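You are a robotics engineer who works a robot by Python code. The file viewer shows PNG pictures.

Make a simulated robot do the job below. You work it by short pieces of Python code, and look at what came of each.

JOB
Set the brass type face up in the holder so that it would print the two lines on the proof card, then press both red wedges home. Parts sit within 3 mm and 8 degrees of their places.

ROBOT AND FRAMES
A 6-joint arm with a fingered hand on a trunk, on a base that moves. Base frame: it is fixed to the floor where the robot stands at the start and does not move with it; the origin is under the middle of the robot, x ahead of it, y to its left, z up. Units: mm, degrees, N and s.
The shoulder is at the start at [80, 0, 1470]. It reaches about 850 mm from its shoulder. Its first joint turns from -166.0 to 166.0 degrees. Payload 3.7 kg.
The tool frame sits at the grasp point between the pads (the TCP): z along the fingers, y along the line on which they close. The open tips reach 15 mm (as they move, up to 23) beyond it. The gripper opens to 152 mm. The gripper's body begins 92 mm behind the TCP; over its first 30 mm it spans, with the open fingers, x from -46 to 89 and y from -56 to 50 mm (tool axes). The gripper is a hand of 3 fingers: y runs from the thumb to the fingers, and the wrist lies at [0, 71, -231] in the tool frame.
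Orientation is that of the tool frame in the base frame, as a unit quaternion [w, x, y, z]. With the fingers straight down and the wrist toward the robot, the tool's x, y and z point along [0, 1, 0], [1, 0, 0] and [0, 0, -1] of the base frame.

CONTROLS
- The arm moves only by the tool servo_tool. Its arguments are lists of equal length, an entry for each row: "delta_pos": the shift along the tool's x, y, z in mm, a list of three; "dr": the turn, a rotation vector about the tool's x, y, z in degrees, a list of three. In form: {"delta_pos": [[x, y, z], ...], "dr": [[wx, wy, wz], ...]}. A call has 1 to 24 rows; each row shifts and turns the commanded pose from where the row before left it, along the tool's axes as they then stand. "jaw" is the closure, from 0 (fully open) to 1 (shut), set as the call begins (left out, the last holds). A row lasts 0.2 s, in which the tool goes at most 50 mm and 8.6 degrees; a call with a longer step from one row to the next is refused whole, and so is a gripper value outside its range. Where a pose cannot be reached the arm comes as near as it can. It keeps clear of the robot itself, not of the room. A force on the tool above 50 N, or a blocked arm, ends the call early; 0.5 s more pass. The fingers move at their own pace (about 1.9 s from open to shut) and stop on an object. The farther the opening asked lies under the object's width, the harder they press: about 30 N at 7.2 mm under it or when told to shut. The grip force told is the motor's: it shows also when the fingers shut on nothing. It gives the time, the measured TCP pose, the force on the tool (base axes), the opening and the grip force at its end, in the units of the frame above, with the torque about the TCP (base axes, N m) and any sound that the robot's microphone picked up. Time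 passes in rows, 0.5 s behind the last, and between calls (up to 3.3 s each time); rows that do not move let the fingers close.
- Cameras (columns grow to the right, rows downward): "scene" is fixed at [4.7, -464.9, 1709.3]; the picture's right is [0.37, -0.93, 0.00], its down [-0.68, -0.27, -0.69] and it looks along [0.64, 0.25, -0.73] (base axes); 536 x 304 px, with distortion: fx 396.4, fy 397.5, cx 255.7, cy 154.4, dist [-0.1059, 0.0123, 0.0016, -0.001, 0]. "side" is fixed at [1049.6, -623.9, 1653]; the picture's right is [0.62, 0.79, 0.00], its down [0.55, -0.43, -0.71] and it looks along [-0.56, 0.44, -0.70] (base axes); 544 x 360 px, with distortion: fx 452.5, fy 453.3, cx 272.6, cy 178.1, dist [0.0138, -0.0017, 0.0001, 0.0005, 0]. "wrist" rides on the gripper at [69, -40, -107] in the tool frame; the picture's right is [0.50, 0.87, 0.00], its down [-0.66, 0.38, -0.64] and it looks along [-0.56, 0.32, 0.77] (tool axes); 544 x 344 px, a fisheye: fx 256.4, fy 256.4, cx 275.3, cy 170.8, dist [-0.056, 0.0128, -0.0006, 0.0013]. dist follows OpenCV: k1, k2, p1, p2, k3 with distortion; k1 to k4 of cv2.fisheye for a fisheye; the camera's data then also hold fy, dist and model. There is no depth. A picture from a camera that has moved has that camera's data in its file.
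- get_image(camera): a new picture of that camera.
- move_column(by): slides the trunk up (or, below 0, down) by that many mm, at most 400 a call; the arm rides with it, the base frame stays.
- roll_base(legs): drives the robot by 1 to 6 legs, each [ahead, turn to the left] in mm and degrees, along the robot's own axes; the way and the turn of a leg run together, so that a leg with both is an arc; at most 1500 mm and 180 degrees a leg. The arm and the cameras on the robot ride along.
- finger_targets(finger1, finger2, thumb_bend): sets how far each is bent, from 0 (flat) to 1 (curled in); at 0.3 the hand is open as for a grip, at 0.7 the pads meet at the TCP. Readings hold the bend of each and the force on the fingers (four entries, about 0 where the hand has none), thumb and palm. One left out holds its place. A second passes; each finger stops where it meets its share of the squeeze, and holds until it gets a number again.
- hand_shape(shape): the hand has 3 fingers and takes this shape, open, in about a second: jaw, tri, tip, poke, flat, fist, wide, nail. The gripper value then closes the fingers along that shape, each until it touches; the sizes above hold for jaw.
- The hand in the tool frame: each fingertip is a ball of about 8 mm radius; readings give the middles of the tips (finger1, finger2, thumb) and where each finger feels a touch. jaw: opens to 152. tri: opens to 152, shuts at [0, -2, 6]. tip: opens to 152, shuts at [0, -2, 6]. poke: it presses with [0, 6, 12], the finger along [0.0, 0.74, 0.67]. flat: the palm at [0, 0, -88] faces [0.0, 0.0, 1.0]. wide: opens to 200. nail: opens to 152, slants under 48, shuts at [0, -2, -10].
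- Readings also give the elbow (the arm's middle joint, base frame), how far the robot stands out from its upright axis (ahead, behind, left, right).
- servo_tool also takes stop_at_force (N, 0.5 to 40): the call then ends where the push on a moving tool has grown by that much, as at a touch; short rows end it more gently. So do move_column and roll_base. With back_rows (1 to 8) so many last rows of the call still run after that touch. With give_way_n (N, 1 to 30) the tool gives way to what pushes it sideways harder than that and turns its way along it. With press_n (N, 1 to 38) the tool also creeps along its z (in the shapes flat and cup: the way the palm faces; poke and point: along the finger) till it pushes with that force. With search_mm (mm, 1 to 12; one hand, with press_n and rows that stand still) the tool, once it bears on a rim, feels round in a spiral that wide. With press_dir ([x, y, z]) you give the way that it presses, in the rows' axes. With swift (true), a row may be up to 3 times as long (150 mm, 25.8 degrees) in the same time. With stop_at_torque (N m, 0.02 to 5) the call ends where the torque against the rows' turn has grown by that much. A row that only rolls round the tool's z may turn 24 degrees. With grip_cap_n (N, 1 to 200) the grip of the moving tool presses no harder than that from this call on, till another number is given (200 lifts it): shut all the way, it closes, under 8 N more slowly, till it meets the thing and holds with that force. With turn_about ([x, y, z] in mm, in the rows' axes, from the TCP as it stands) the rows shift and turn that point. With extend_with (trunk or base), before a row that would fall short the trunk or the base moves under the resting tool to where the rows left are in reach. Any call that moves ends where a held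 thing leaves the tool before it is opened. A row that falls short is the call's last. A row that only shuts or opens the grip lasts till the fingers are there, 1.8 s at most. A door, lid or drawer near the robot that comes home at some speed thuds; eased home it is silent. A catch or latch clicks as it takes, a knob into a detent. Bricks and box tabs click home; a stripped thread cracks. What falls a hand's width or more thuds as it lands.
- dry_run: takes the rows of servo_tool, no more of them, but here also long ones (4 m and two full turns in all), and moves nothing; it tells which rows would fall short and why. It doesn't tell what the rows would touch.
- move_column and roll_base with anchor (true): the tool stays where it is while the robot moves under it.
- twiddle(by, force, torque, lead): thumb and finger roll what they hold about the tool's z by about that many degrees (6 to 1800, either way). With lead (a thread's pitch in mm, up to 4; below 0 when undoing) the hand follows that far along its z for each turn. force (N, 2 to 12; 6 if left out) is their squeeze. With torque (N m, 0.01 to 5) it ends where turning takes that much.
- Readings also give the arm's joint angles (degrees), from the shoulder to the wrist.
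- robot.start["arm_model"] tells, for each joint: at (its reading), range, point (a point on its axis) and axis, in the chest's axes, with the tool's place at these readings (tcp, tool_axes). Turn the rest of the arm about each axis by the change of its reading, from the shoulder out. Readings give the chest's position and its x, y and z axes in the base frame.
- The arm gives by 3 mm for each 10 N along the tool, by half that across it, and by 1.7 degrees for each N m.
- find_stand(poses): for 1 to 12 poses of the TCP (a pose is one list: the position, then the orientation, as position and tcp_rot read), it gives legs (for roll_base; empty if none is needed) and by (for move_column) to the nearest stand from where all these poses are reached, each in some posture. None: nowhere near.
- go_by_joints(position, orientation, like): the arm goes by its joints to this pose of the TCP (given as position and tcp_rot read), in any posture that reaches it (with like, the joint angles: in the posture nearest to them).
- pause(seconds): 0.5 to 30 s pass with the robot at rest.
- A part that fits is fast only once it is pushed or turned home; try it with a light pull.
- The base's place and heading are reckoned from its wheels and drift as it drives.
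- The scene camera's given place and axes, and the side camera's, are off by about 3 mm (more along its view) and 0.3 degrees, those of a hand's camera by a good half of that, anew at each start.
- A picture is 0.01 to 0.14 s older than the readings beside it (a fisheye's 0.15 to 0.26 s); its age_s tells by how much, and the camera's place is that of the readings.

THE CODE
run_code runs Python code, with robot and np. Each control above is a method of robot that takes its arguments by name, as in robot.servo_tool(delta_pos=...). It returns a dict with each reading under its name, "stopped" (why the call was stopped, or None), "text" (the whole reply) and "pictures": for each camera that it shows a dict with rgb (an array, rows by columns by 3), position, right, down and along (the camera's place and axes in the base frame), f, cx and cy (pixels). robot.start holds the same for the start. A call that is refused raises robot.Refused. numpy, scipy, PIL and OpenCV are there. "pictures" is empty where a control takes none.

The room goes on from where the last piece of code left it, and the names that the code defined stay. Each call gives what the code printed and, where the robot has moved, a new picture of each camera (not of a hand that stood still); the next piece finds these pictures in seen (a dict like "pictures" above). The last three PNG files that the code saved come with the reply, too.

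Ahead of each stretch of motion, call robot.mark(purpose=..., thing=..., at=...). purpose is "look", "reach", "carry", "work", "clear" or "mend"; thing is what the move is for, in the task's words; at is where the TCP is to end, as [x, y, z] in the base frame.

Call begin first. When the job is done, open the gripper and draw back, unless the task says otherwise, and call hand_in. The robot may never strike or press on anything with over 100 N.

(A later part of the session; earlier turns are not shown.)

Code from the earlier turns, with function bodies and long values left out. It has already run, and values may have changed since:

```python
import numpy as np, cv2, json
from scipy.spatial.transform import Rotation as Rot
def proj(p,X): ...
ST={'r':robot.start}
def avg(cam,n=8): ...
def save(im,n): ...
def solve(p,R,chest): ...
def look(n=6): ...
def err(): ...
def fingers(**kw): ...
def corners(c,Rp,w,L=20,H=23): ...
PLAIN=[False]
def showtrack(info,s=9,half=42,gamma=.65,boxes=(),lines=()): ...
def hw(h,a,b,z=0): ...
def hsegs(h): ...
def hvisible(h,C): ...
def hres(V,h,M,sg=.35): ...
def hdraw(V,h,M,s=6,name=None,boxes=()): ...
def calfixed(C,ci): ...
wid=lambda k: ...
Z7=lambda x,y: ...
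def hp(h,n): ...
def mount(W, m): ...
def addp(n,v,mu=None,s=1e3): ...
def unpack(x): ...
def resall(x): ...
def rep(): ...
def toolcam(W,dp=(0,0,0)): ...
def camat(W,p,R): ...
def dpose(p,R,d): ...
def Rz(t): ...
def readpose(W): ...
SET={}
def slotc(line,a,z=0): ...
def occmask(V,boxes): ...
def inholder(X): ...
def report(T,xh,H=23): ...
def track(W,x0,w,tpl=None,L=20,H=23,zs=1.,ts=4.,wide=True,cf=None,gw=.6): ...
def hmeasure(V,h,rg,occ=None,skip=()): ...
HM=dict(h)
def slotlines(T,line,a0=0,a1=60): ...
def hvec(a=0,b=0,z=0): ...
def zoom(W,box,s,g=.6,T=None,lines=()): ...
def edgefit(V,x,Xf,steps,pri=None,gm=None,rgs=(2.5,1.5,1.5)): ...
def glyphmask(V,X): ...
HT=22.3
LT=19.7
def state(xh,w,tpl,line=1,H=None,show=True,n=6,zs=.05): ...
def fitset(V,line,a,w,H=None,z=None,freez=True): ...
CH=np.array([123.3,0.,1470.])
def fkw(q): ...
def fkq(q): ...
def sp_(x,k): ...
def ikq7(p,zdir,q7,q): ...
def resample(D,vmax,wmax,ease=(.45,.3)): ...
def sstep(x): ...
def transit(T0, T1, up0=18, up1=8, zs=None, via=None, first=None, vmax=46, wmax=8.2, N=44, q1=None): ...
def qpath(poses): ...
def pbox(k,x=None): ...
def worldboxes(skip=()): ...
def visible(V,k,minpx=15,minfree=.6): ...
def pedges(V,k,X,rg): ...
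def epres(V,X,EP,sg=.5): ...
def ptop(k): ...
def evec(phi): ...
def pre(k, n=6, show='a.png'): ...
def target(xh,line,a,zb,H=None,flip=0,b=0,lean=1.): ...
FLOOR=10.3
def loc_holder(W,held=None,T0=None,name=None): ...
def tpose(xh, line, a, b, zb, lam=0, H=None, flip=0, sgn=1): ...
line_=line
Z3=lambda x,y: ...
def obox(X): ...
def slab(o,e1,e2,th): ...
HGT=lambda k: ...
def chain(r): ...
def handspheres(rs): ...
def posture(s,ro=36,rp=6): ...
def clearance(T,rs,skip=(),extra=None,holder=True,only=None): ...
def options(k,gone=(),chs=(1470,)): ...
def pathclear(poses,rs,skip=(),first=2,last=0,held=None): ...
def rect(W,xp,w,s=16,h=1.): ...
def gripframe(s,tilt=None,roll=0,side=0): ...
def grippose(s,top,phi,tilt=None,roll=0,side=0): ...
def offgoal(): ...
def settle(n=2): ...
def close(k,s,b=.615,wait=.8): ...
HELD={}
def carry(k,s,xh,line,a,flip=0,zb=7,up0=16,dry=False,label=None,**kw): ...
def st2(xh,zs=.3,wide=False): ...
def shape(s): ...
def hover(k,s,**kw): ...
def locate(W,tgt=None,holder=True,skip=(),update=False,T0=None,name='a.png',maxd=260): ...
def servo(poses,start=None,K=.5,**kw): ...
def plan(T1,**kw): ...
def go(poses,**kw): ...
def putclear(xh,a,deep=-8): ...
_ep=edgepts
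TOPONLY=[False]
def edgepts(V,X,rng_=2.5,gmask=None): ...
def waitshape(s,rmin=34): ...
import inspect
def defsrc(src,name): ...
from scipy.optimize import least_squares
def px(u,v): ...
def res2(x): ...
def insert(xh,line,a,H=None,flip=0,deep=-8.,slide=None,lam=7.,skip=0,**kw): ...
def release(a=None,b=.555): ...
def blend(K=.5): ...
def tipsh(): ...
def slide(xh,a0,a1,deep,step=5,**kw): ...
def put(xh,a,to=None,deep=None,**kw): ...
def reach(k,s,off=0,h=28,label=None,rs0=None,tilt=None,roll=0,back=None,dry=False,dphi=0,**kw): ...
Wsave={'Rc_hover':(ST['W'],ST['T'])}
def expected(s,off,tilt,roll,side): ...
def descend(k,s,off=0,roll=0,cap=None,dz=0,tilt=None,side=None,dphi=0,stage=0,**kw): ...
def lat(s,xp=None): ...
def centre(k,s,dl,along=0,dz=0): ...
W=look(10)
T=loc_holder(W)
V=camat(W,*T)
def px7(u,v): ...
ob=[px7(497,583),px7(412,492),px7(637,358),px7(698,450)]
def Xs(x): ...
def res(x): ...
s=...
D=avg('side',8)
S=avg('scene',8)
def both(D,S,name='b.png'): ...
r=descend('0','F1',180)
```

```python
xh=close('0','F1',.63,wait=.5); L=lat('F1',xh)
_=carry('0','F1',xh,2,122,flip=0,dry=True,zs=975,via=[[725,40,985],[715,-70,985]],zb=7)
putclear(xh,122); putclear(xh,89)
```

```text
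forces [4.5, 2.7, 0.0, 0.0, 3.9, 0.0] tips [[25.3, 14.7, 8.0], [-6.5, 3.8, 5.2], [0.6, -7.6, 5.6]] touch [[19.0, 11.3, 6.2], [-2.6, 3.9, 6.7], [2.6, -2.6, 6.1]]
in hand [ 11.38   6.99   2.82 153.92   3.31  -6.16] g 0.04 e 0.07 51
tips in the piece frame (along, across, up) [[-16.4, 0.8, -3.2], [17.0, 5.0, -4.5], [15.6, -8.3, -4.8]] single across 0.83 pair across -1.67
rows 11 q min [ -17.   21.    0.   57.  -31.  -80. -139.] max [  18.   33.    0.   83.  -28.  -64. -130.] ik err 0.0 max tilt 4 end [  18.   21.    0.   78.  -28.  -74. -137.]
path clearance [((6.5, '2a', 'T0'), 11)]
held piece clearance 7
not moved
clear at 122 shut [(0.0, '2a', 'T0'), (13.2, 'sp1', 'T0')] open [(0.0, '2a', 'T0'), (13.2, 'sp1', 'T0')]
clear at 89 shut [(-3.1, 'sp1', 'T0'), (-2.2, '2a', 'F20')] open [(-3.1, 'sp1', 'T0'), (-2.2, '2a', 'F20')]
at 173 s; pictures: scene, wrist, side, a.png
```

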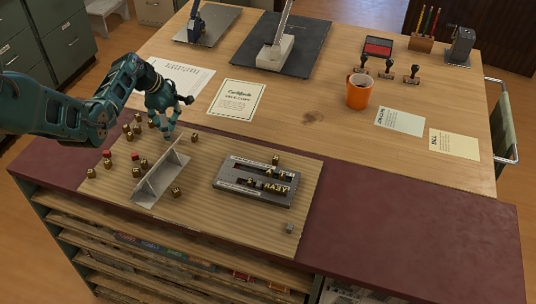

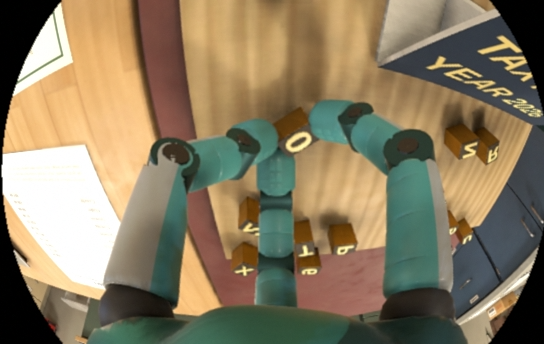

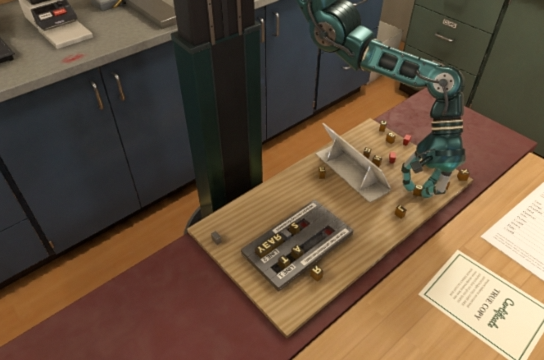

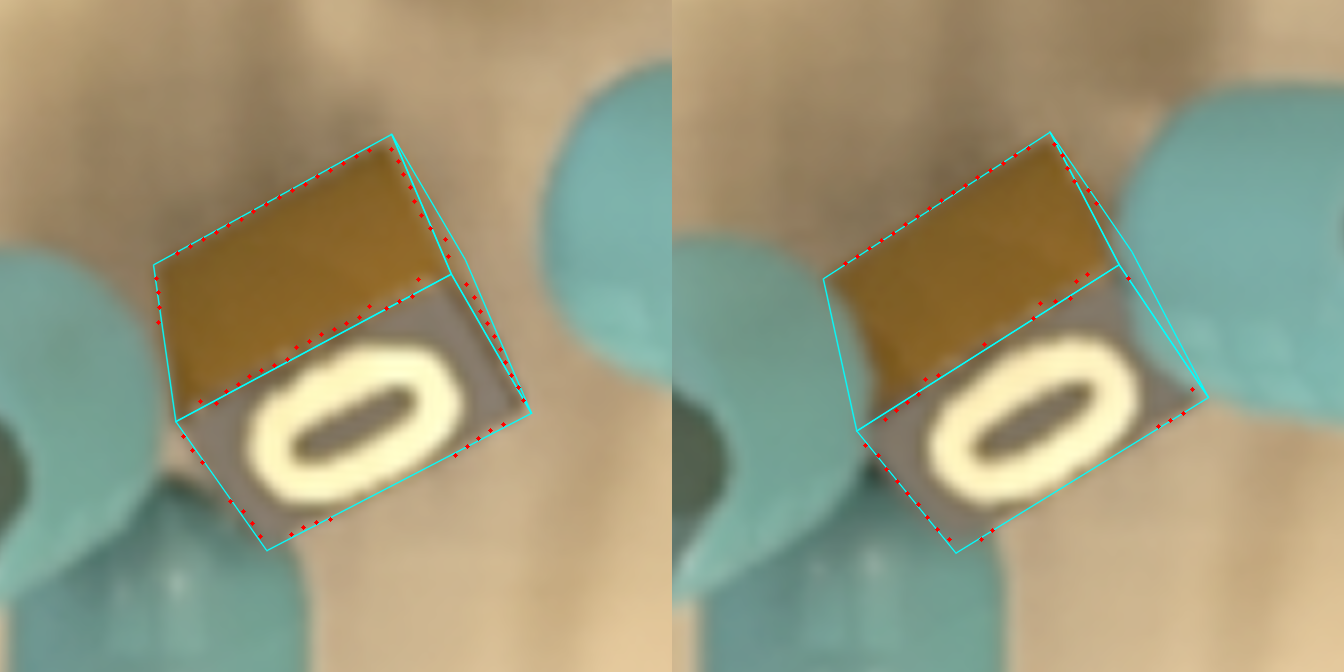

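```python
xh=carry('0','F1',xh,2,124,flip=0,zs=975,via=[[725,40,985],[715,-70,985]],zb=7.5)
putclear(xh,124); tipsh(); L=lat('F1',xh)
```

```text
rows 11 q min [ -17.   21.    0.   57.  -31.  -81. -139.] max [  18.   33.    0.   83.  -28.  -64. -130.] ik err 0.0 max tilt 4 end [  18.   21.    0.   79.  -28.  -74. -136.]
path clearance [((8.0, '2a', 'T0'), 11)]
held piece clearance 7
forces [4.3, 2.6, 0.0, 0.0, 3.9, 0.1] tips [[25.3, 14.7, 8.0], [-6.5, 3.8, 5.2], [0.6, -7.6, 5.6]] None
loc 250 med px 0.23 shift [ 2.08 -0.11  1.2  -0.03  0.19 -0.  ]
tool [ 616.54 -190.17  940.24] yaw 118.73 off cmd [-1.34 -0.33 -0.34] [-0.07  0.44 -0.  ]
in hand [ 11.72   6.5    2.19 152.67   8.27  -4.28] e 0.13 far foot [120.92 -38.88   8.44] near foot [121.23 -58.56   7.53]
top a,b,z [123.14 -49.72  30.17] bottom [121.08 -48.72   7.99] heading -0.9 lean a 5.3 b -2.6
clear at 124 shut [(1.7, '2a', 'T0'), (14.1, 'sp1', 'T0')] open [(1.7, '2a', 'T0'), (14.1, 'sp1', 'T0')]
tips [[124.6, -66.0, 25.7], [128.7, -32.5, 25.7], [115.4, -33.9, 25.4]]
tips in the piece frame (along, across, up) [[-16.4, 1.5, -3.5], [16.9, 6.3, -4.7], [15.7, -7.0, -6.2]] single across 1.49 pair across -0.32
at 176 s; pictures: scene, wrist, side, a.png
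```

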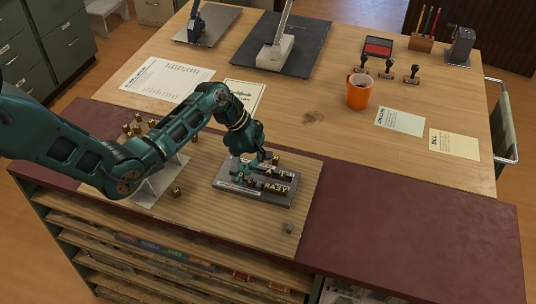

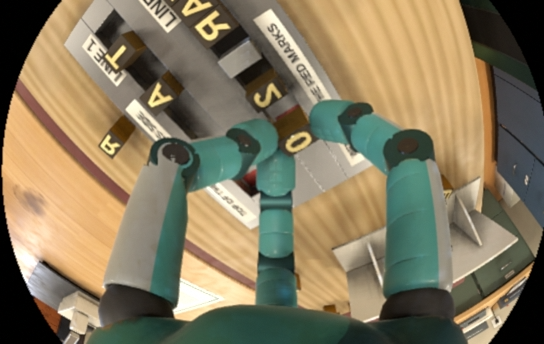

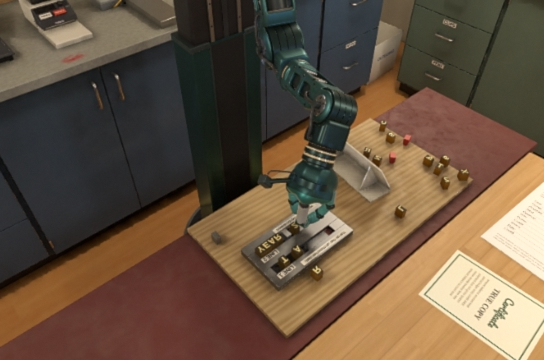

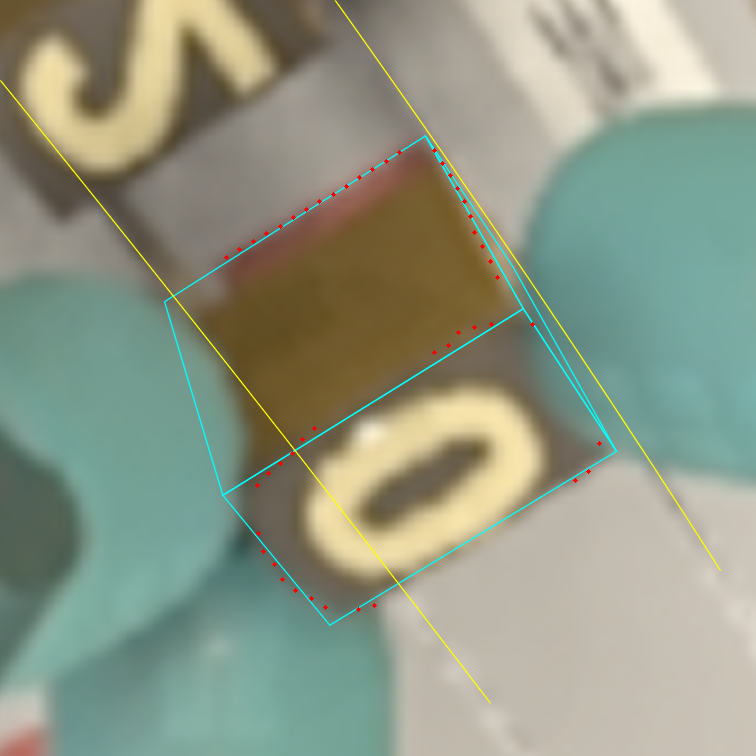

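```python
src=inspect.getsource(_ep).replace("and a[2]>.55*a[0]: continue","and (a[2]>.52*a[0] or a[1]<.66*a[0]): continue"); defsrc(src,'_ep')
x0=np.array([11.38,6.99,2.82,153.92,3.31,-6.16]); xh=st2(x0); tipsh(); L=lat('F1',xh)
```

```text
loc 249 med px 0.23 shift [ 2.08 -0.1   1.19 -0.03  0.19 -0.  ]
tool [ 616.54 -190.16  940.24] yaw 118.73 off cmd [-1.34 -0.33 -0.35] [-0.06  0.45 -0.  ]
in hand [ 11.33   6.87   2.88 154.61   3.49  -6.02] e 0.11 far foot [123.68 -38.96   7.52] near foot [123.44 -58.65   6.83]
top a,b,z [123.66 -49.59  29.46] bottom [123.56 -48.81   7.18] heading 0.7 lean a 0.3 b -2.0
tips [[124.6, -66.0, 25.7], [128.7, -32.5, 25.7], [115.4, -33.9, 25.3]]
tips in the piece frame (along, across, up) [[-16.5, 1.1, -3.1], [17.0, 4.9, -4.4], [15.4, -8.4, -4.7]] single across 1.12 pair across -1.77
at 176 s; pictures: a.png
```

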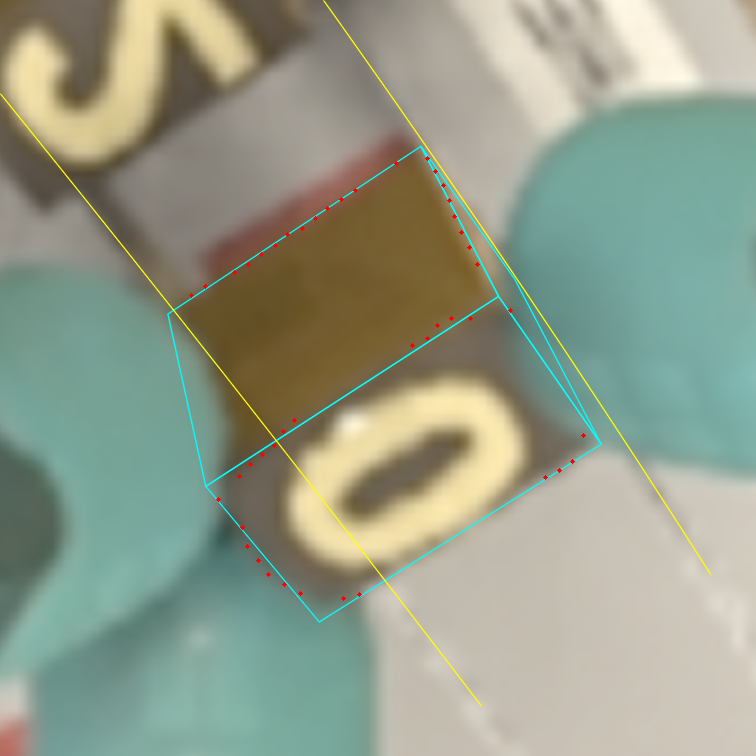

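```python
xh0=xh.copy(); xh=put(xh,124,to=107)
```

```text
deep -7.6
F [-2.0, 0.2, -1.4] [4.5, 2.0, 0.1, 0.0, 2.0, 0.1] None
loc 274 med px 0.26 shift [ 0.68  0.47  0.72 -0.19  0.38 -0.06]
tool [ 619.98 -190.01  925.92] yaw 117.81 off cmd [ 1.97 -0.09  0.92] [-0.2   0.14 -0.13]
in hand [ 10.93   6.54   3.6  154.18   2.95   0.2 ] e 0.10 far foot [122.7  -38.31  -8.3 ] near foot [122.88 -57.9   -6.25]
top a,b,z [123.71 -45.77  14.88] bottom [122.79 -48.1   -7.28] heading -0.5 lean a 2.4 b 6.0
tips [[124.8, -61.4, 12.6], [129.2, -28.5, 8.6], [114.8, -29.9, 9.5]]
slid F [0.4, -0.4, 0.3] [3.6, 3.8, 0.0, 0.1, 0.0, 0.0] None
loc 287 med px 0.21 shift [ 1.45 -0.28 -0.47 -0.13  0.43 -0.07]
tool [ 618.92 -206.96  925.95] yaw 117.78 off cmd [ 0.39 -0.18  0.89] [-0.11  0.15 -0.16]
in hand [  9.4    8.17   2.95 153.72  -4.51  -9.31] e 0.13 far foot [112.01 -37.24  -6.69] near foot [112.53 -56.94  -6.43]
top a,b,z [108.97 -46.88  15.49] bottom [112.27 -47.09  -6.56] heading -1.5 lean a -8.5 b 0.5
tips [[107.5, -61.9, 12.2], [114.2, -29.7, 8.8], [97.9, -31.8, 9.5]]
at 181 s; pictures: scene, wrist, side, a.png
```

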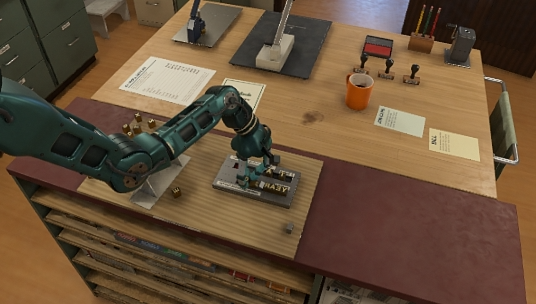

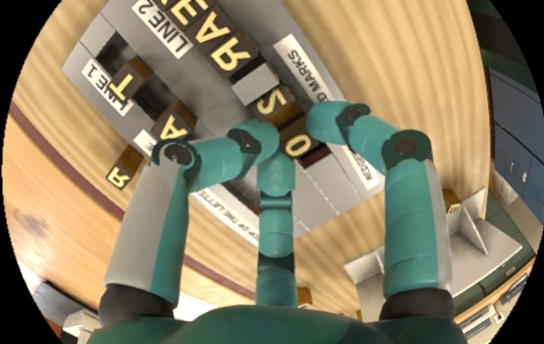

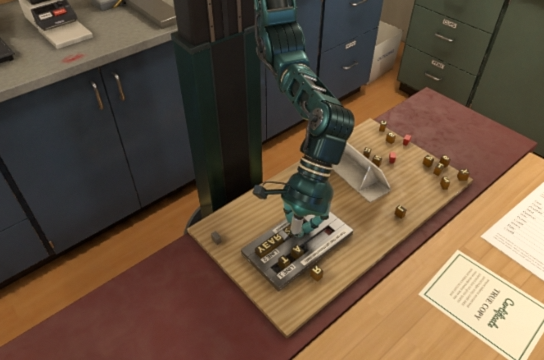

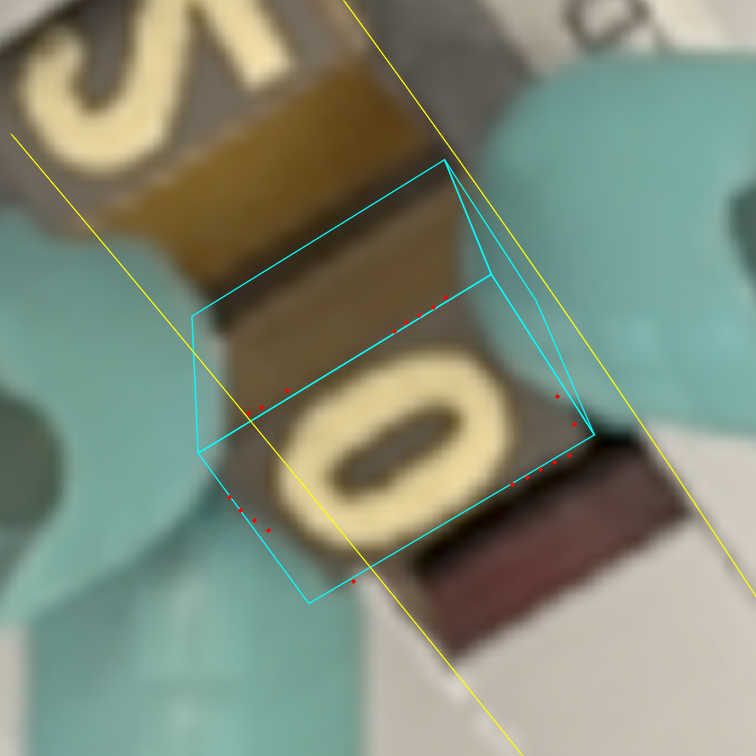

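```python
W=look(10); T=loc_holder(W); ST['T']=T; tipsh(); print(ST['r'].get('touch'), inholder(T[0]+np.array([t for t in ST['r']['touch'] if t])@T[1].T))
V=camat(W,*T); print('cam',inholder(V['position'][None]))
im=cv2.resize((255*(W['rgb'][30:180,190:350]/255.)**.7).astype(np.uint8),None,fx=7,fy=7,interpolation=cv2.INTER_CUBIC)
save(im,'a.png')
D=avg('side',8); S=avg('scene',8); both(D,S)
```

```text
loc 289 med px 0.20 shift [ 1.46 -0.28 -0.46 -0.13  0.44 -0.08]
tips [[107.5, -61.8, 12.2], [114.2, -29.7, 8.8], [97.9, -31.7, 9.5]]
[[18.1, 11.2, 7.7], [-2.9, 6.7, 7.3], None] [[108.03 -56.55  11.92]
 [112.92 -35.74   9.77]]
cam [[ 40.19 -65.47 127.49]]
at 181 s; pictures: a.png, b.png
```

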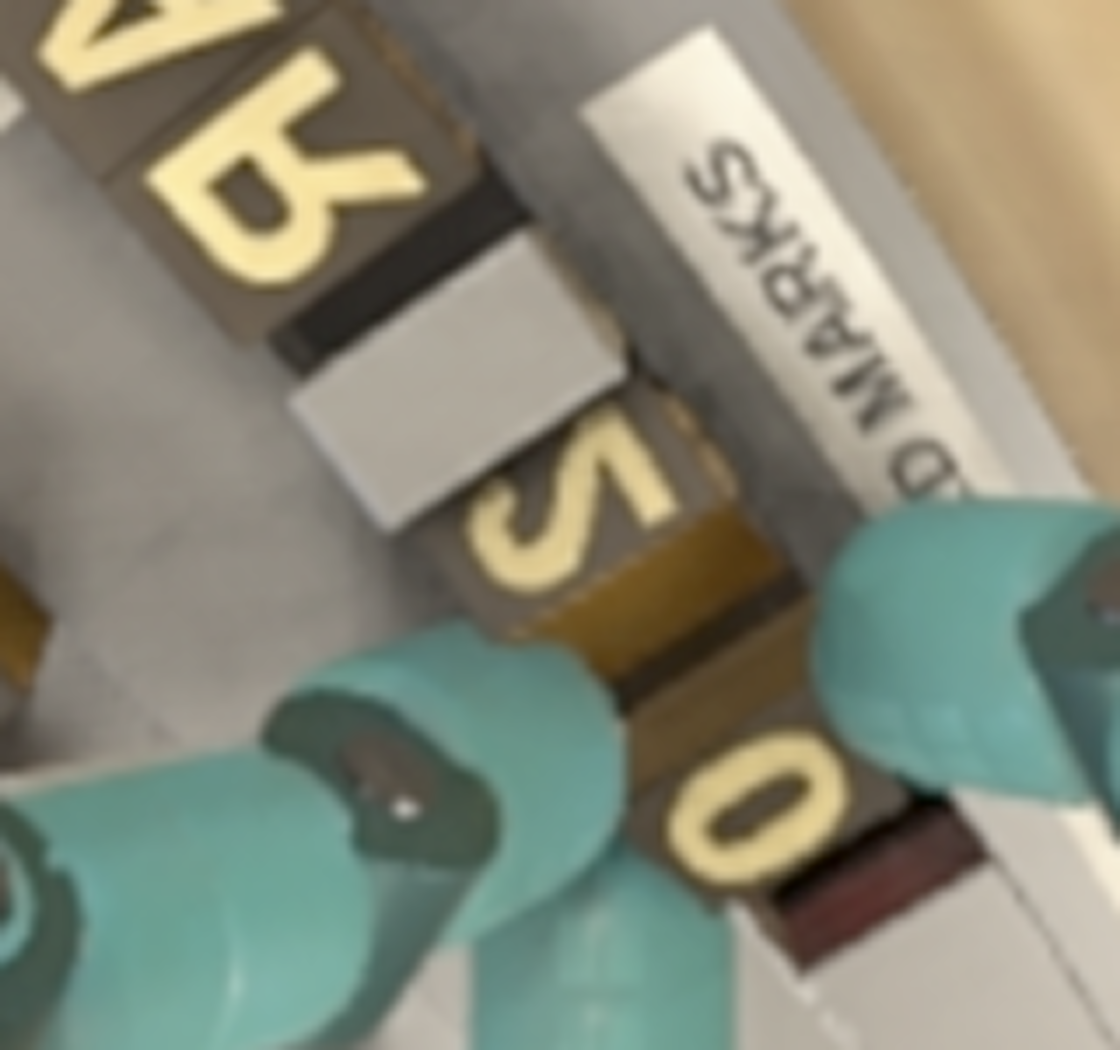

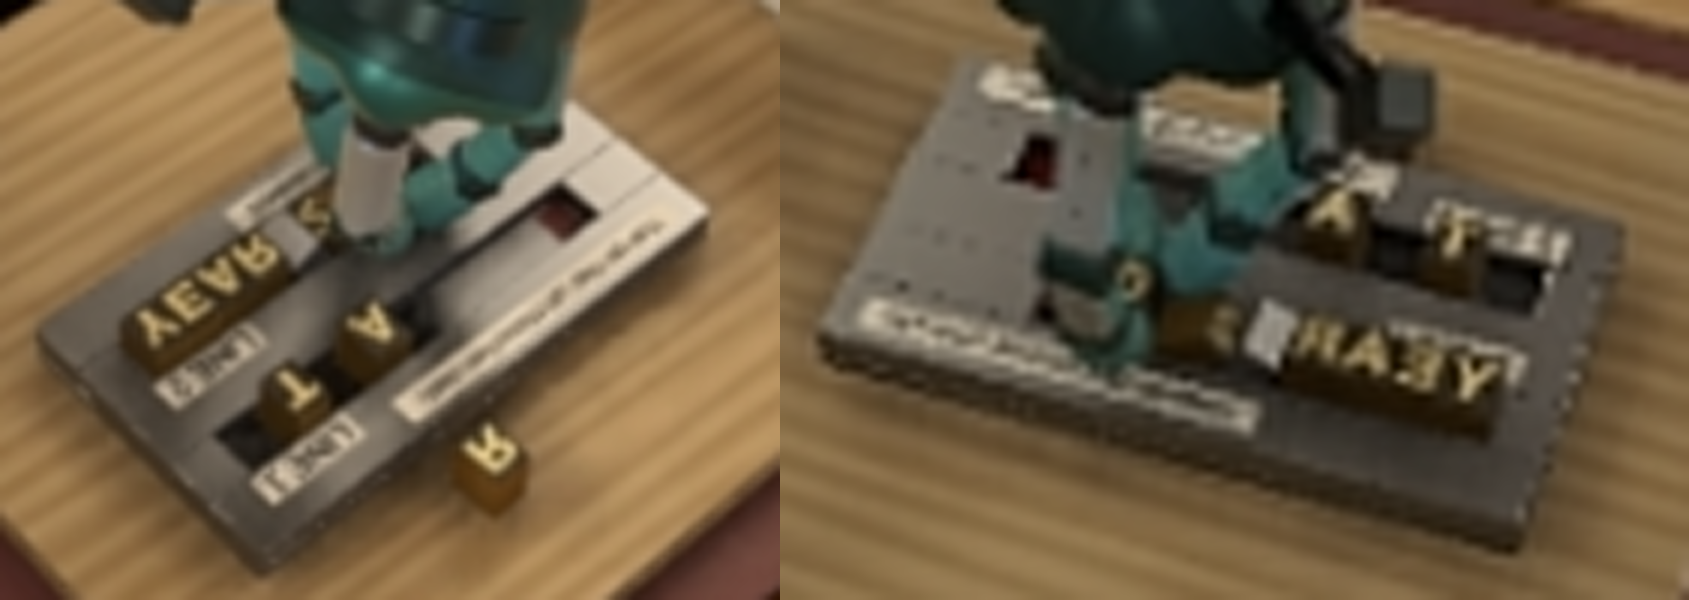

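```python
def px7(u,v,o=(190,30)): return np.array([o[0]+(u+.5)/7-.5,o[1]+(v+.5)/7-.5])
def tipped(x,w,H,line=2):
    # x: a of the low foot edge (on the floor), tilt toward -a, b offset, z of that edge
    th=np.radians(x[1]); up=np.array([-np.sin(th),np.cos(th)]); rt=np.array([np.cos(th),np.sin(th)]); P=[]
    for h in (H,0):
        for (l,s) in ((LT/2,w),(LT/2,0),(-LT/2,0),(-LT/2,w)):
            q=np.array([x[0],x[3]])+up*h+rt*s; P.append(hw(HM,q[0],-(line-1)*HM['pitch']+x[2]+l,q[1]))
    return np.array(P)
def fitt(ob,w,H,x0):
    s=least_squares(lambda x:np.r_[np.concatenate([proj(V,tipped(x,w,H))[i]-p for i,p in ob.items()]),x[2]/.5,(x[3]+FLOOR)/.3],x0); return s.x,s.cost
x2,c=fitt({0:px7(510,635),3:px7(725,503),2:px7(643,385),7:px7(790,572),4:px7(607,692)},11.8,HT,[95,35,0,-10.3]); print(x2,c); print(inholder(tipped(x2,11.8,HT)).round(1))
xs,c=fitt({0:px7(390,533),3:px7(630,370),2:px7(528,230),1:px7(290,400)},11.8,19.4,[65,5,0,-10.3]); print(xs,c); print(inholder(tipped(xs,11.8,19.4)).round(1))
x0_,inf=track(W,xh,11.8,HELD['tpl'],zs=.5,H=HT,L=LT,ts=15,wide=False); X0=T[0]+inf['X']@T[1].T; print(x0_,inholder(X0).round(1))
save(showtrack(dict(V=V,X=tipped(x2,11.8,HT),U=np.zeros((0,2))),boxes=[tipped(xs,11.8,19.4),X0],half=55,s=9),'a.png')
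```

```text
[ 94.79  43.13  -0.38 -10.48] 11.769583725125289
[[ 88.2 -38.5  13.9]
 [ 79.5 -38.5   5.8]
 [ 79.5 -58.2   5.8]
 [ 88.2 -58.2  13.9]
 [103.4 -38.5  -2.4]
 [ 94.8 -38.5 -10.5]
 [ 94.8 -58.2 -10.5]
 [103.4 -58.2  -2.4]]
[ 71.25  17.02   0.16 -10.27] 0.47056379009747135
[[ 76.9 -37.9  11.7]
 [ 65.6 -37.9   8.3]
 [ 65.6 -57.6   8.3]
 [ 76.9 -57.6  11.7]
 [ 82.5 -37.9  -6.8]
 [ 71.2 -37.9 -10.3]
 [ 71.2 -57.6 -10.3]
 [ 82.5 -57.6  -6.8]]
[  9.63   7.98   2.61 154.59  -2.03  -6.49] [[114.5 -37.1  16. ]
 [102.7 -37.2  15. ]
 [102.9 -56.9  15.7]
 [114.6 -56.7  16.7]
 [116.5 -37.9  -6.2]
 [104.7 -38.   -7.2]
 [104.9 -57.7  -6.5]
 [116.6 -57.5  -5.5]]
at 181 s; pictures: a.png
```

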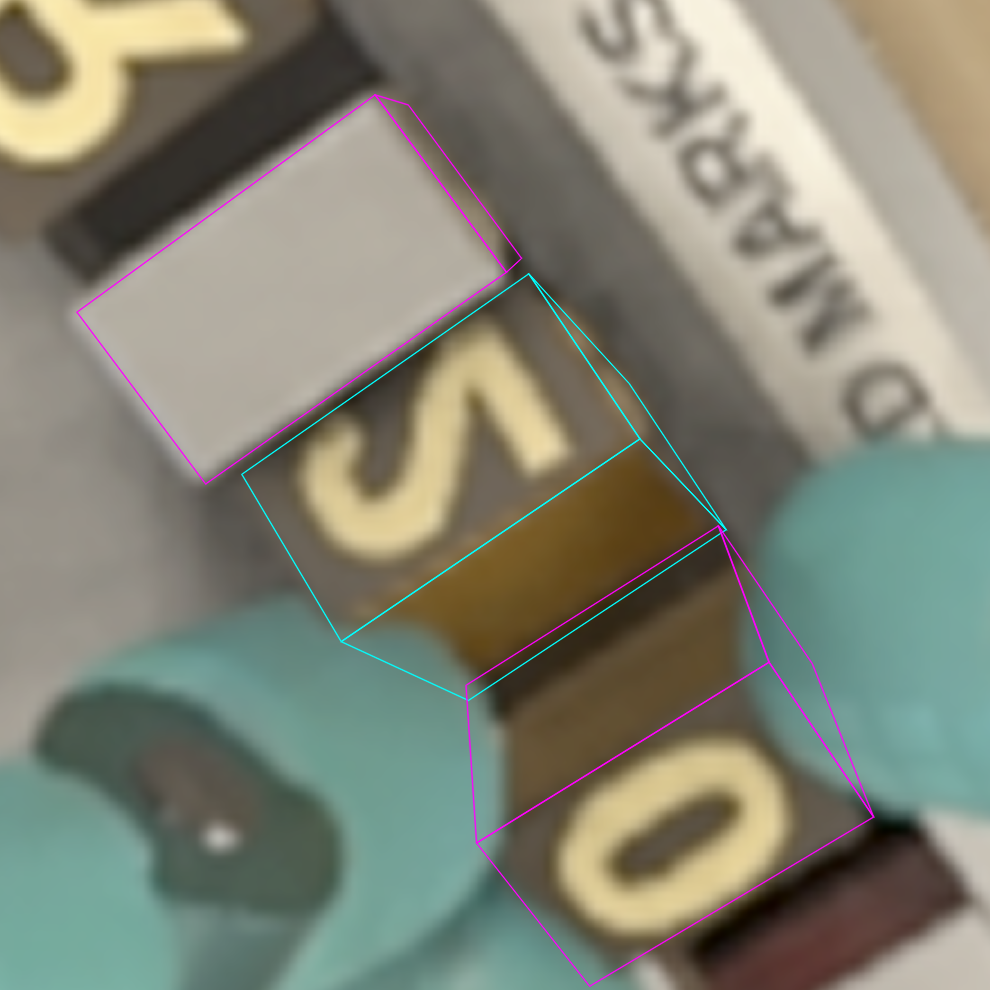

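```python
xh=np.array([9.4,8.17,2.95,153.72,-4.51,-9.31]); p,R=ST['T']
T1=tpose(xh,2,122,0,-6.0,0,HT,0); ps=line_(p,R,*T1,[.15,.4,.7,1,1,1]); qpath(ps)
print(inholder(T1[0]+np.array(ST['r']['fingertips'])@T1[1].T))
robot.mark(purpose='mend',thing='brass type 0',at=T1[0].round(1).tolist())
r=servo(ps,stop_at_force=4); print(r['force'],r['finger forces'],r['stopped'])
TOPONLY[0]=True; xh=st2(xh,zs=.5); TOPONLY[0]=False; tipsh()
```

```text
rows 6 q min [  14.   20.    0.   71.  -39.  -71. -135.] max [  19.   24.    0.   74.  -31.  -71. -131.] ik err 0.0 max tilt 10 end [  14.   20.    0.   74.  -39.  -71. -131.]
[[119.67 -62.82  13.07]
 [126.64 -30.78   9.08]
 [110.59 -32.44  12.19]]
[1.1, 0.3, -1.3] [4.2, 6.3, 0.0, 0.1, 0.1, 0.0] None
loc 278 med px 0.24 shift [ 1.05 -0.3  -0.13 -0.05  0.28 -0.08]
tool [ 617.9  -193.61  927.8 ] yaw 119.43 off cmd [ 0.63 -0.22  0.44] [-0.01 -0.13  0.05]
in hand [ 10.57   7.64   3.13 156.2   -1.87  -6.99] e 0.09 far foot [119.87 -38.59  -5.66] near foot [118.97 -58.27  -5.34]
top a,b,z [120.74 -48.13  16.76] bottom [119.42 -48.43  -5.5 ] heading 2.6 lean a 3.4 b 0.8
tips [[120.6, -63.3, 14.5], [124.9, -31.2, 10.9], [110.3, -31.8, 12.6]]
at 182 s; pictures: scene, wrist, side, a.png
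```

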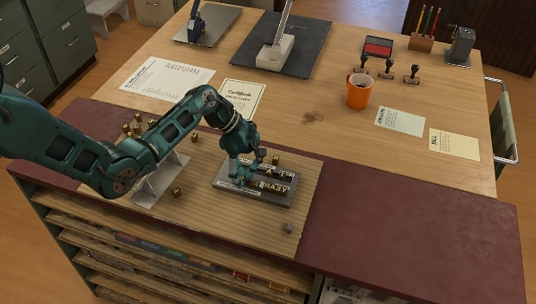

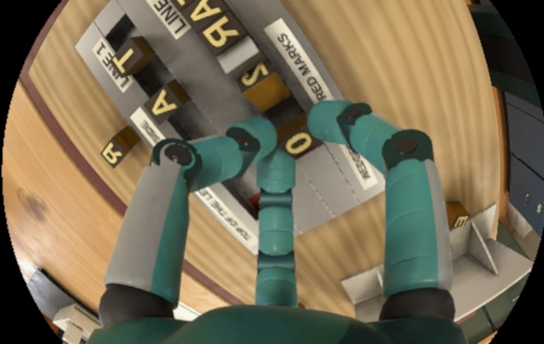

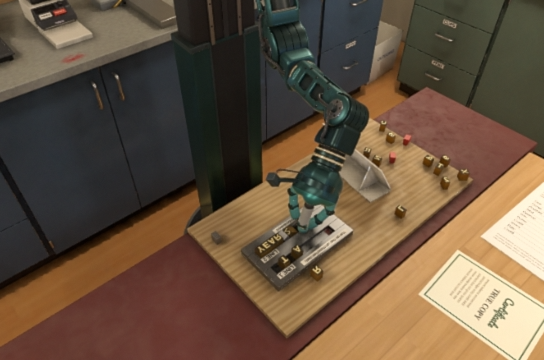

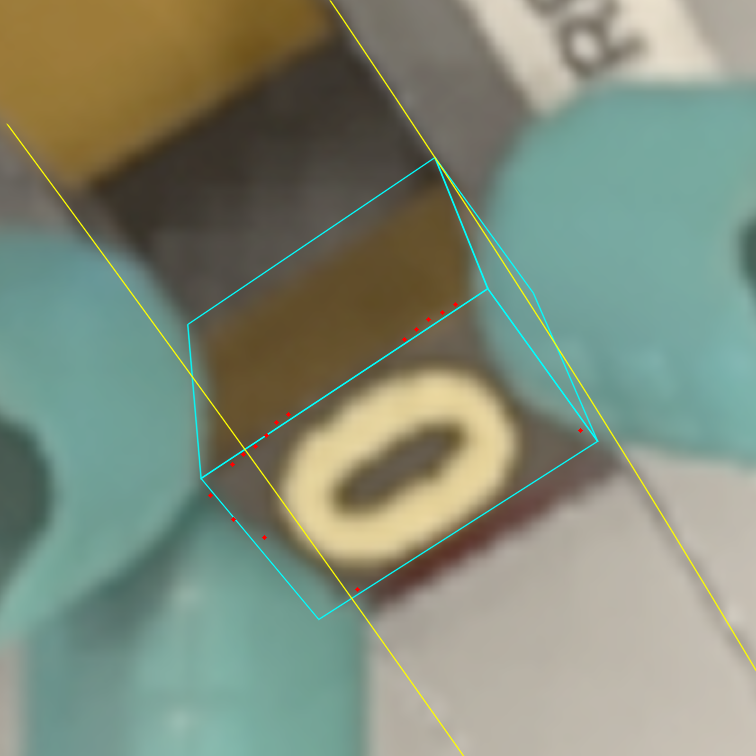

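```python
r=fingers(finger1=.555,finger2=.665); print(r['finger forces'],r['fingertips']); ST['s']=None; SET['0']=(2,121)
W=look(10); T=loc_holder(W); ST['T']=T; tipsh()
V=camat(W,*T); print('cam',inholder(V['position'][None]))
im=cv2.resize((255*(W['rgb'][20:180,190:350]/255.)**.7).astype(np.uint8),None,fx=7,fy=7,interpolation=cv2.INTER_CUBIC)
save(im,'a.png')
D=avg('side',8); S=avg('scene',8); both(D,S)
```

```text
[0.2, 0.0, 0.0, 0.0, 0.0, 0.1] [[31.3, 18.4, 6.9], [-13.0, 7.3, 5.6], [-0.1, -8.6, 6.9]]
loc 301 med px 0.19 shift [ 0.71 -0.1   0.04 -0.01  0.21 -0.01]
tips [[120.8, -72.7, 15.0], [130.3, -28.2, 10.0], [110.4, -32.7, 12.1]]
cam [[ 69.62 -66.41 136.88]]
at 183 s; pictures: scene, wrist, side, a.png, b.png
```

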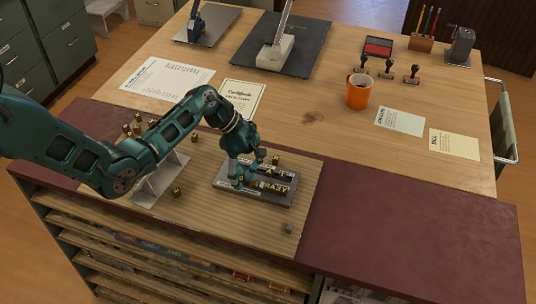

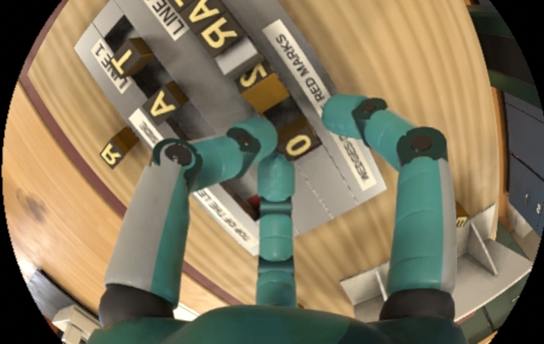

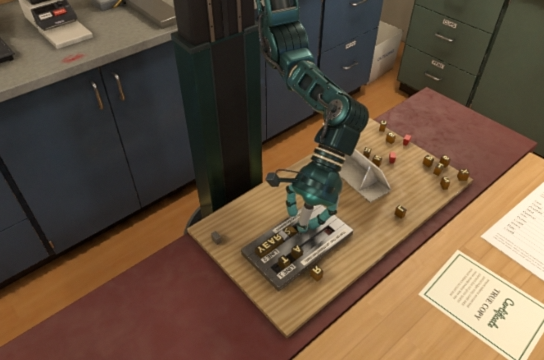

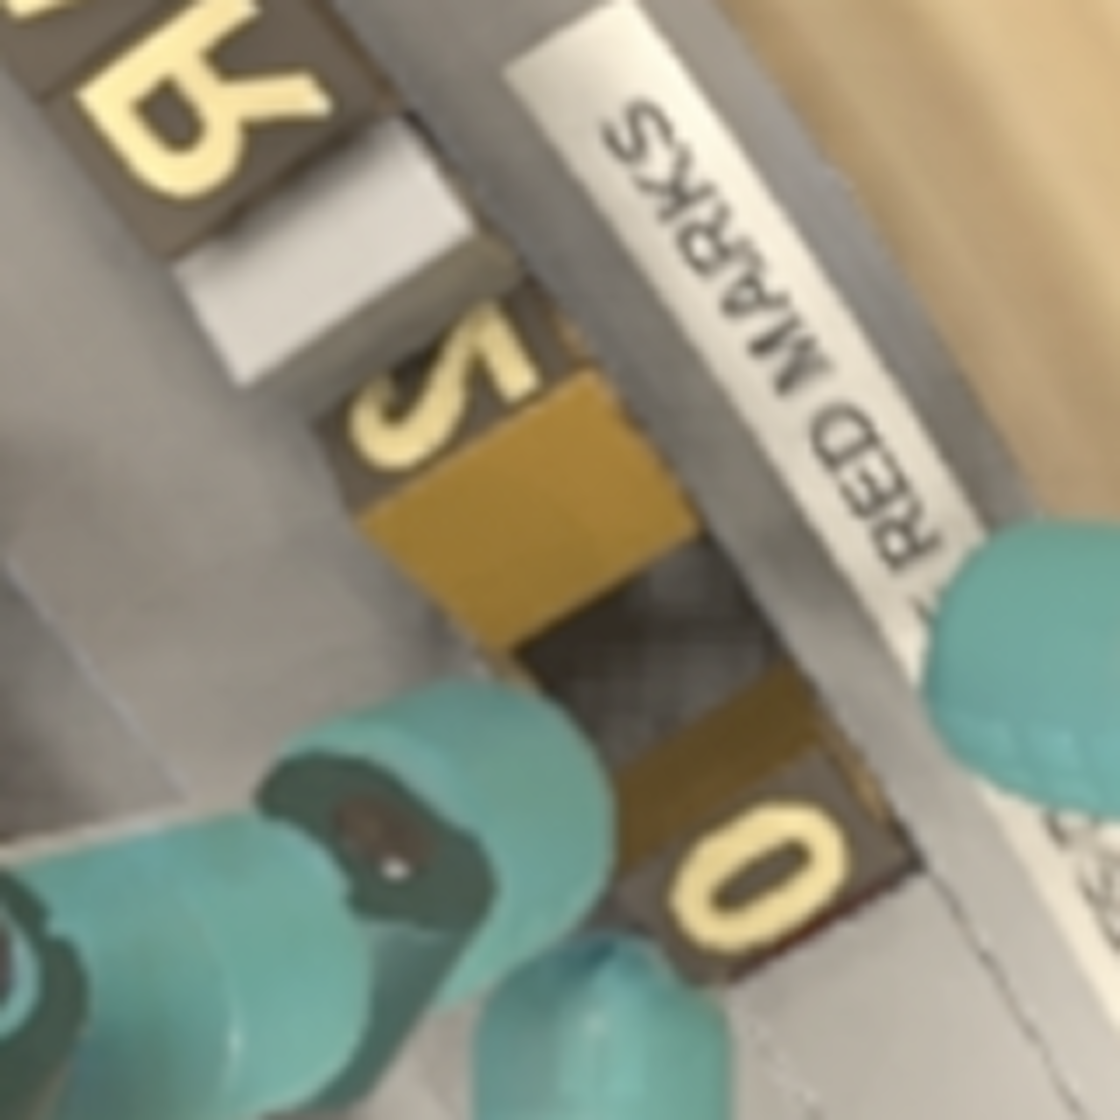

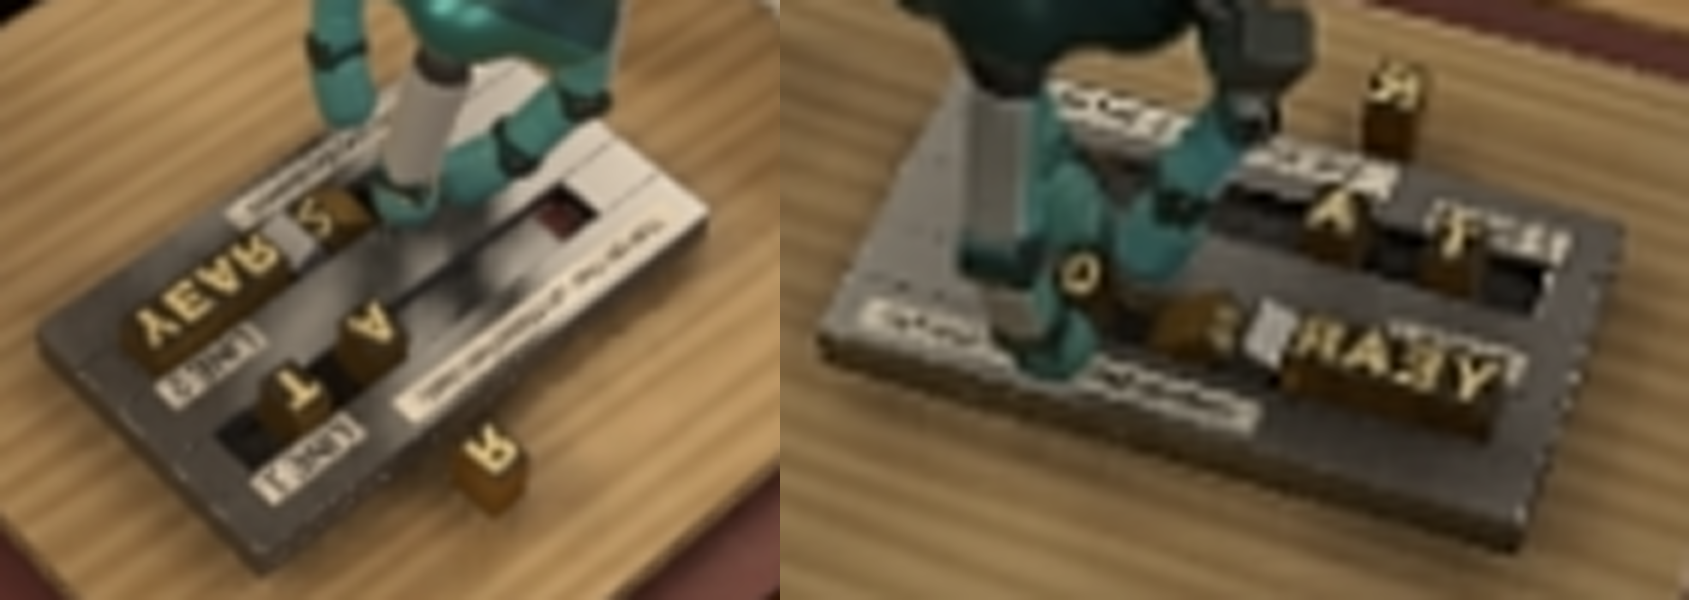

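```python
o=(190,20)
x2,c=fitt({0:px7(355,522,o),3:px7(590,370,o),2:px7(525,275,o),1:px7(312,428,o),7:px7(700,522,o),4:px7(497,655,o)},11.8,HT,[95,43,0,-10.3]); print(x2,c); print(inholder(tipped(x2,11.8,HT)).round(1))
xs,c=fitt({0:px7(240,390,o),3:px7(480,228,o),2:px7(400,113,o),1:px7(170,270,o)},11.8,19.4,[71,17,0,-10.3]); print(xs,c); print(inholder(tipped(xs,11.8,19.4)).round(1))
PLAIN[0]=False; print('0',fitset(V,2,122,11.8)[0],'R',fitset(V,2,52,15.3)[0])
save(showtrack(dict(V=V,X=tipped(x2,11.8,HT),U=np.zeros((0,2))),boxes=[tipped(xs,11.8,19.4)],half=50,s=9),'a.png')
```

```text
[ 93.64  49.89  -0.18 -10.34] 1.3722807128693377
[[ 84.2 -38.3  13.1]
 [ 76.6 -38.3   4. ]
 [ 76.6 -58.    4. ]
 [ 84.2 -58.   13.1]
 [101.2 -38.3  -1.3]
 [ 93.6 -38.3 -10.3]
 [ 93.6 -58.  -10.3]
 [101.2 -58.   -1.3]]
[ 69.8   27.06   0.2  -10.26] 0.8278784944766207
[[ 71.5 -37.9  12.4]
 [ 61.  -37.9   7. ]
 [ 61.  -57.6   7. ]
 [ 71.5 -57.6  12.4]
 [ 80.3 -37.9  -4.9]
 [ 69.8 -37.9 -10.3]
 [ 69.8 -57.6 -10.3]
 [ 80.3 -57.6  -4.9]]
0 [122.24   0.08  13.57  -0.22] R [52.13  0.02 12.46 -0.07]
at 183 s; pictures: a.png
```

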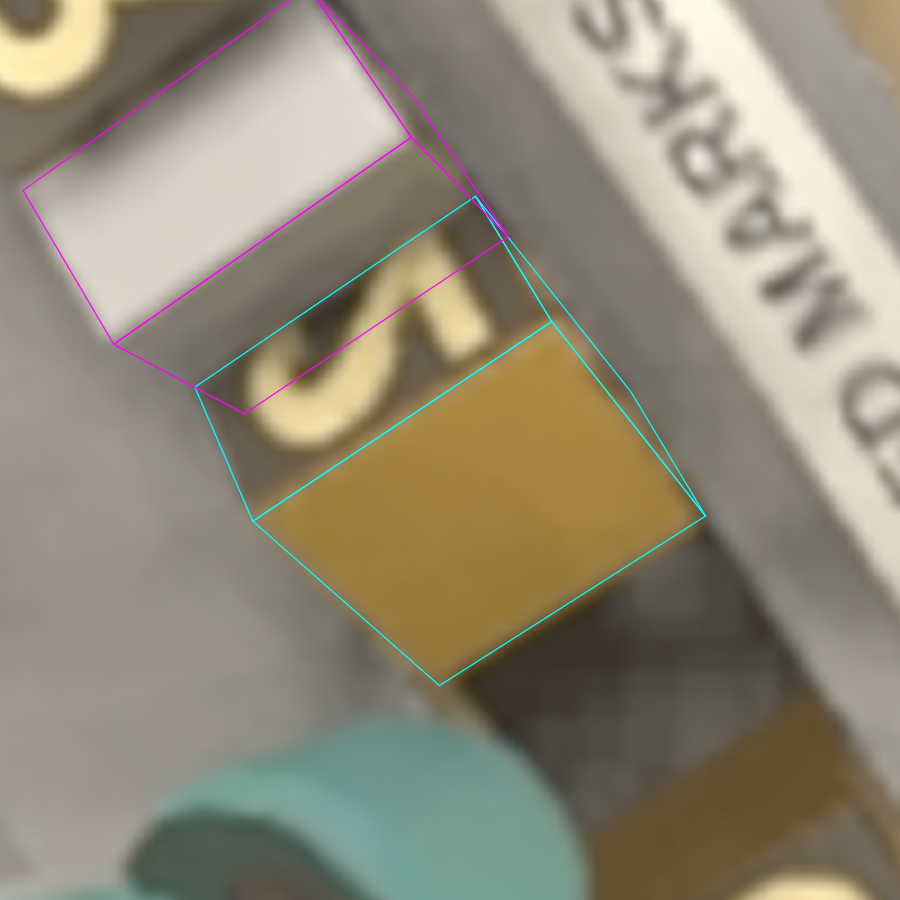

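```python
tips=np.array(ST['r']['fingertips']); tF=np.array([31.7,18.1,6.6])
def tippose(a,b,z,lam=11,tip=tF,s='F1',off=180):
    R=Rz(HM['t'])@Rot.from_euler('y',-lam,degrees=True).as_matrix()@grippose(s,np.zeros(3),off)[1]
    return hw(HM,a,b,z)-R@tip,R
def tipsat(T,t=None): return inholder(T[0]+np.array(ST['r']['fingertips'] if t is None else t)@T[1].T).round(1).tolist()
rs={'F1':36,'F2':15,'T':8}
for lam in (8,11,14):
    for a,z in ((78,27),(78,18.7),(86.5,20)):
        Tt=tippose(a,-48,z,lam); print(lam,tipsat(Tt),clearance(Tt,rs,skip=('2a','sp1'),holder=False)[:2],int(solve(*Tt,CH)[1]))
```

```text
8 [[78.5, -47.8, 26.7], [91.0, -4.1, 31.1], [70.8, -7.2, 29.6]] [(8.7, 'Aa', 'T0'), (14.6, 'Rc', 'F10')] 29
8 [[78.5, -47.8, 18.4], [91.0, -4.1, 22.8], [70.8, -7.2, 21.3]] [(0.4, 'Aa', 'T0'), (10.4, 'Rc', 'F10')] 30
8 [[87.0, -47.8, 19.7], [99.5, -4.1, 24.1], [79.3, -7.2, 22.6]] [(4.9, 'Aa', 'T0'), (18.9, 'Rc', 'F10')] 31
11 [[78.5, -47.8, 26.7], [91.0, -4.3, 33.4], [70.8, -7.4, 31.7]] [(10.8, 'Aa', 'T0'), (14.5, 'Rc', 'F10')] 29
11 [[78.5, -47.8, 18.4], [91.0, -4.3, 25.1], [70.8, -7.4, 23.4]] [(2.5, 'Aa', 'T0'), (10.4, 'Rc', 'F10')] 30
11 [[87.0, -47.8, 19.7], [99.5, -4.3, 26.4], [79.3, -7.4, 24.7]] [(6.6, 'Aa', 'T0'), (18.9, 'Rc', 'F10')] 31
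14 [[78.5, -47.8, 26.7], [91.0, -4.7, 35.6], [70.8, -7.7, 33.8]] [(13.0, 'Aa', 'T0'), (14.5, 'Rc', 'F10')] 30
14 [[78.5, -47.8, 18.4], [91.0, -4.7, 27.3], [70.8, -7.7, 25.5]] [(4.7, 'Aa', 'T0'), (10.4, 'Rc', 'F10')] 30
14 [[87.0, -47.8, 19.7], [99.5, -4.7, 28.6], [79.3, -7.7, 26.8]] [(8.4, 'Aa', 'T0'), (18.9, 'Rc', 'F10')] 31
at 183 s; pictures: none, as the robot has not moved
```

```python
p,R=ST['T']; T1=tippose(78,-48,26,15); up=p+hvec(0,1,0)+[0,0,17]
Tm=tippose(84,-50,30,13)
ps=[(p+hvec(0,1,0)+[0,0,5],R),(up,R)]+line_(up,R,*Tm,[.3,.65,1])+[T1]*4
for q in ps[:6]: print(tipsat(q))
qpath(ps)
robot.mark(purpose='mend',thing='brass type 2',at=tippose(86.5,-48,20,15)[0].round(1).tolist())
r=go(ps); W=look(8); T=loc_holder(W); ST['T']=T; err(); tipsh()
```

```text
[[120.8, -71.7, 20.0], [130.3, -27.2, 15.0], [110.4, -31.7, 17.1]]
[[120.8, -71.7, 32.0], [130.3, -27.2, 27.0], [110.4, -31.7, 29.1]]
[[109.8, -65.4, 31.3], [120.4, -20.9, 30.3], [100.3, -25.0, 31.1]]
[[97.0, -57.7, 30.5], [108.7, -13.7, 34.0], [88.5, -17.3, 33.6]]
[[84.5, -49.8, 29.7], [97.0, -6.6, 37.9], [76.8, -9.6, 36.1]]
[[78.5, -47.7, 25.7], [91.0, -4.9, 35.4], [70.8, -7.8, 33.5]]
rows 9 q min [  14.   17.    0.   75.  -39.  -74. -142.] max [  26.   20.    0.   84.  -18.  -58. -132.] ik err 0.0 max tilt 11 end [  26.   17.    0.   84.  -18.  -58. -142.]
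loc 192 med px 0.19 shift [ 0.43 -0.33 -0.24  0.11  0.07 -0.04]
tool [ 642.9  -232.5   947.93] yaw 122.47 off cmd [ 1.51  0.81 -0.56] [ 0.27 -0.07  0.2 ]
tips [[78.4, -46.5, 25.6], [92.8, -2.6, 35.2], [71.6, -6.2, 32.9]]
at 185 s; pictures: scene, wrist, side
```

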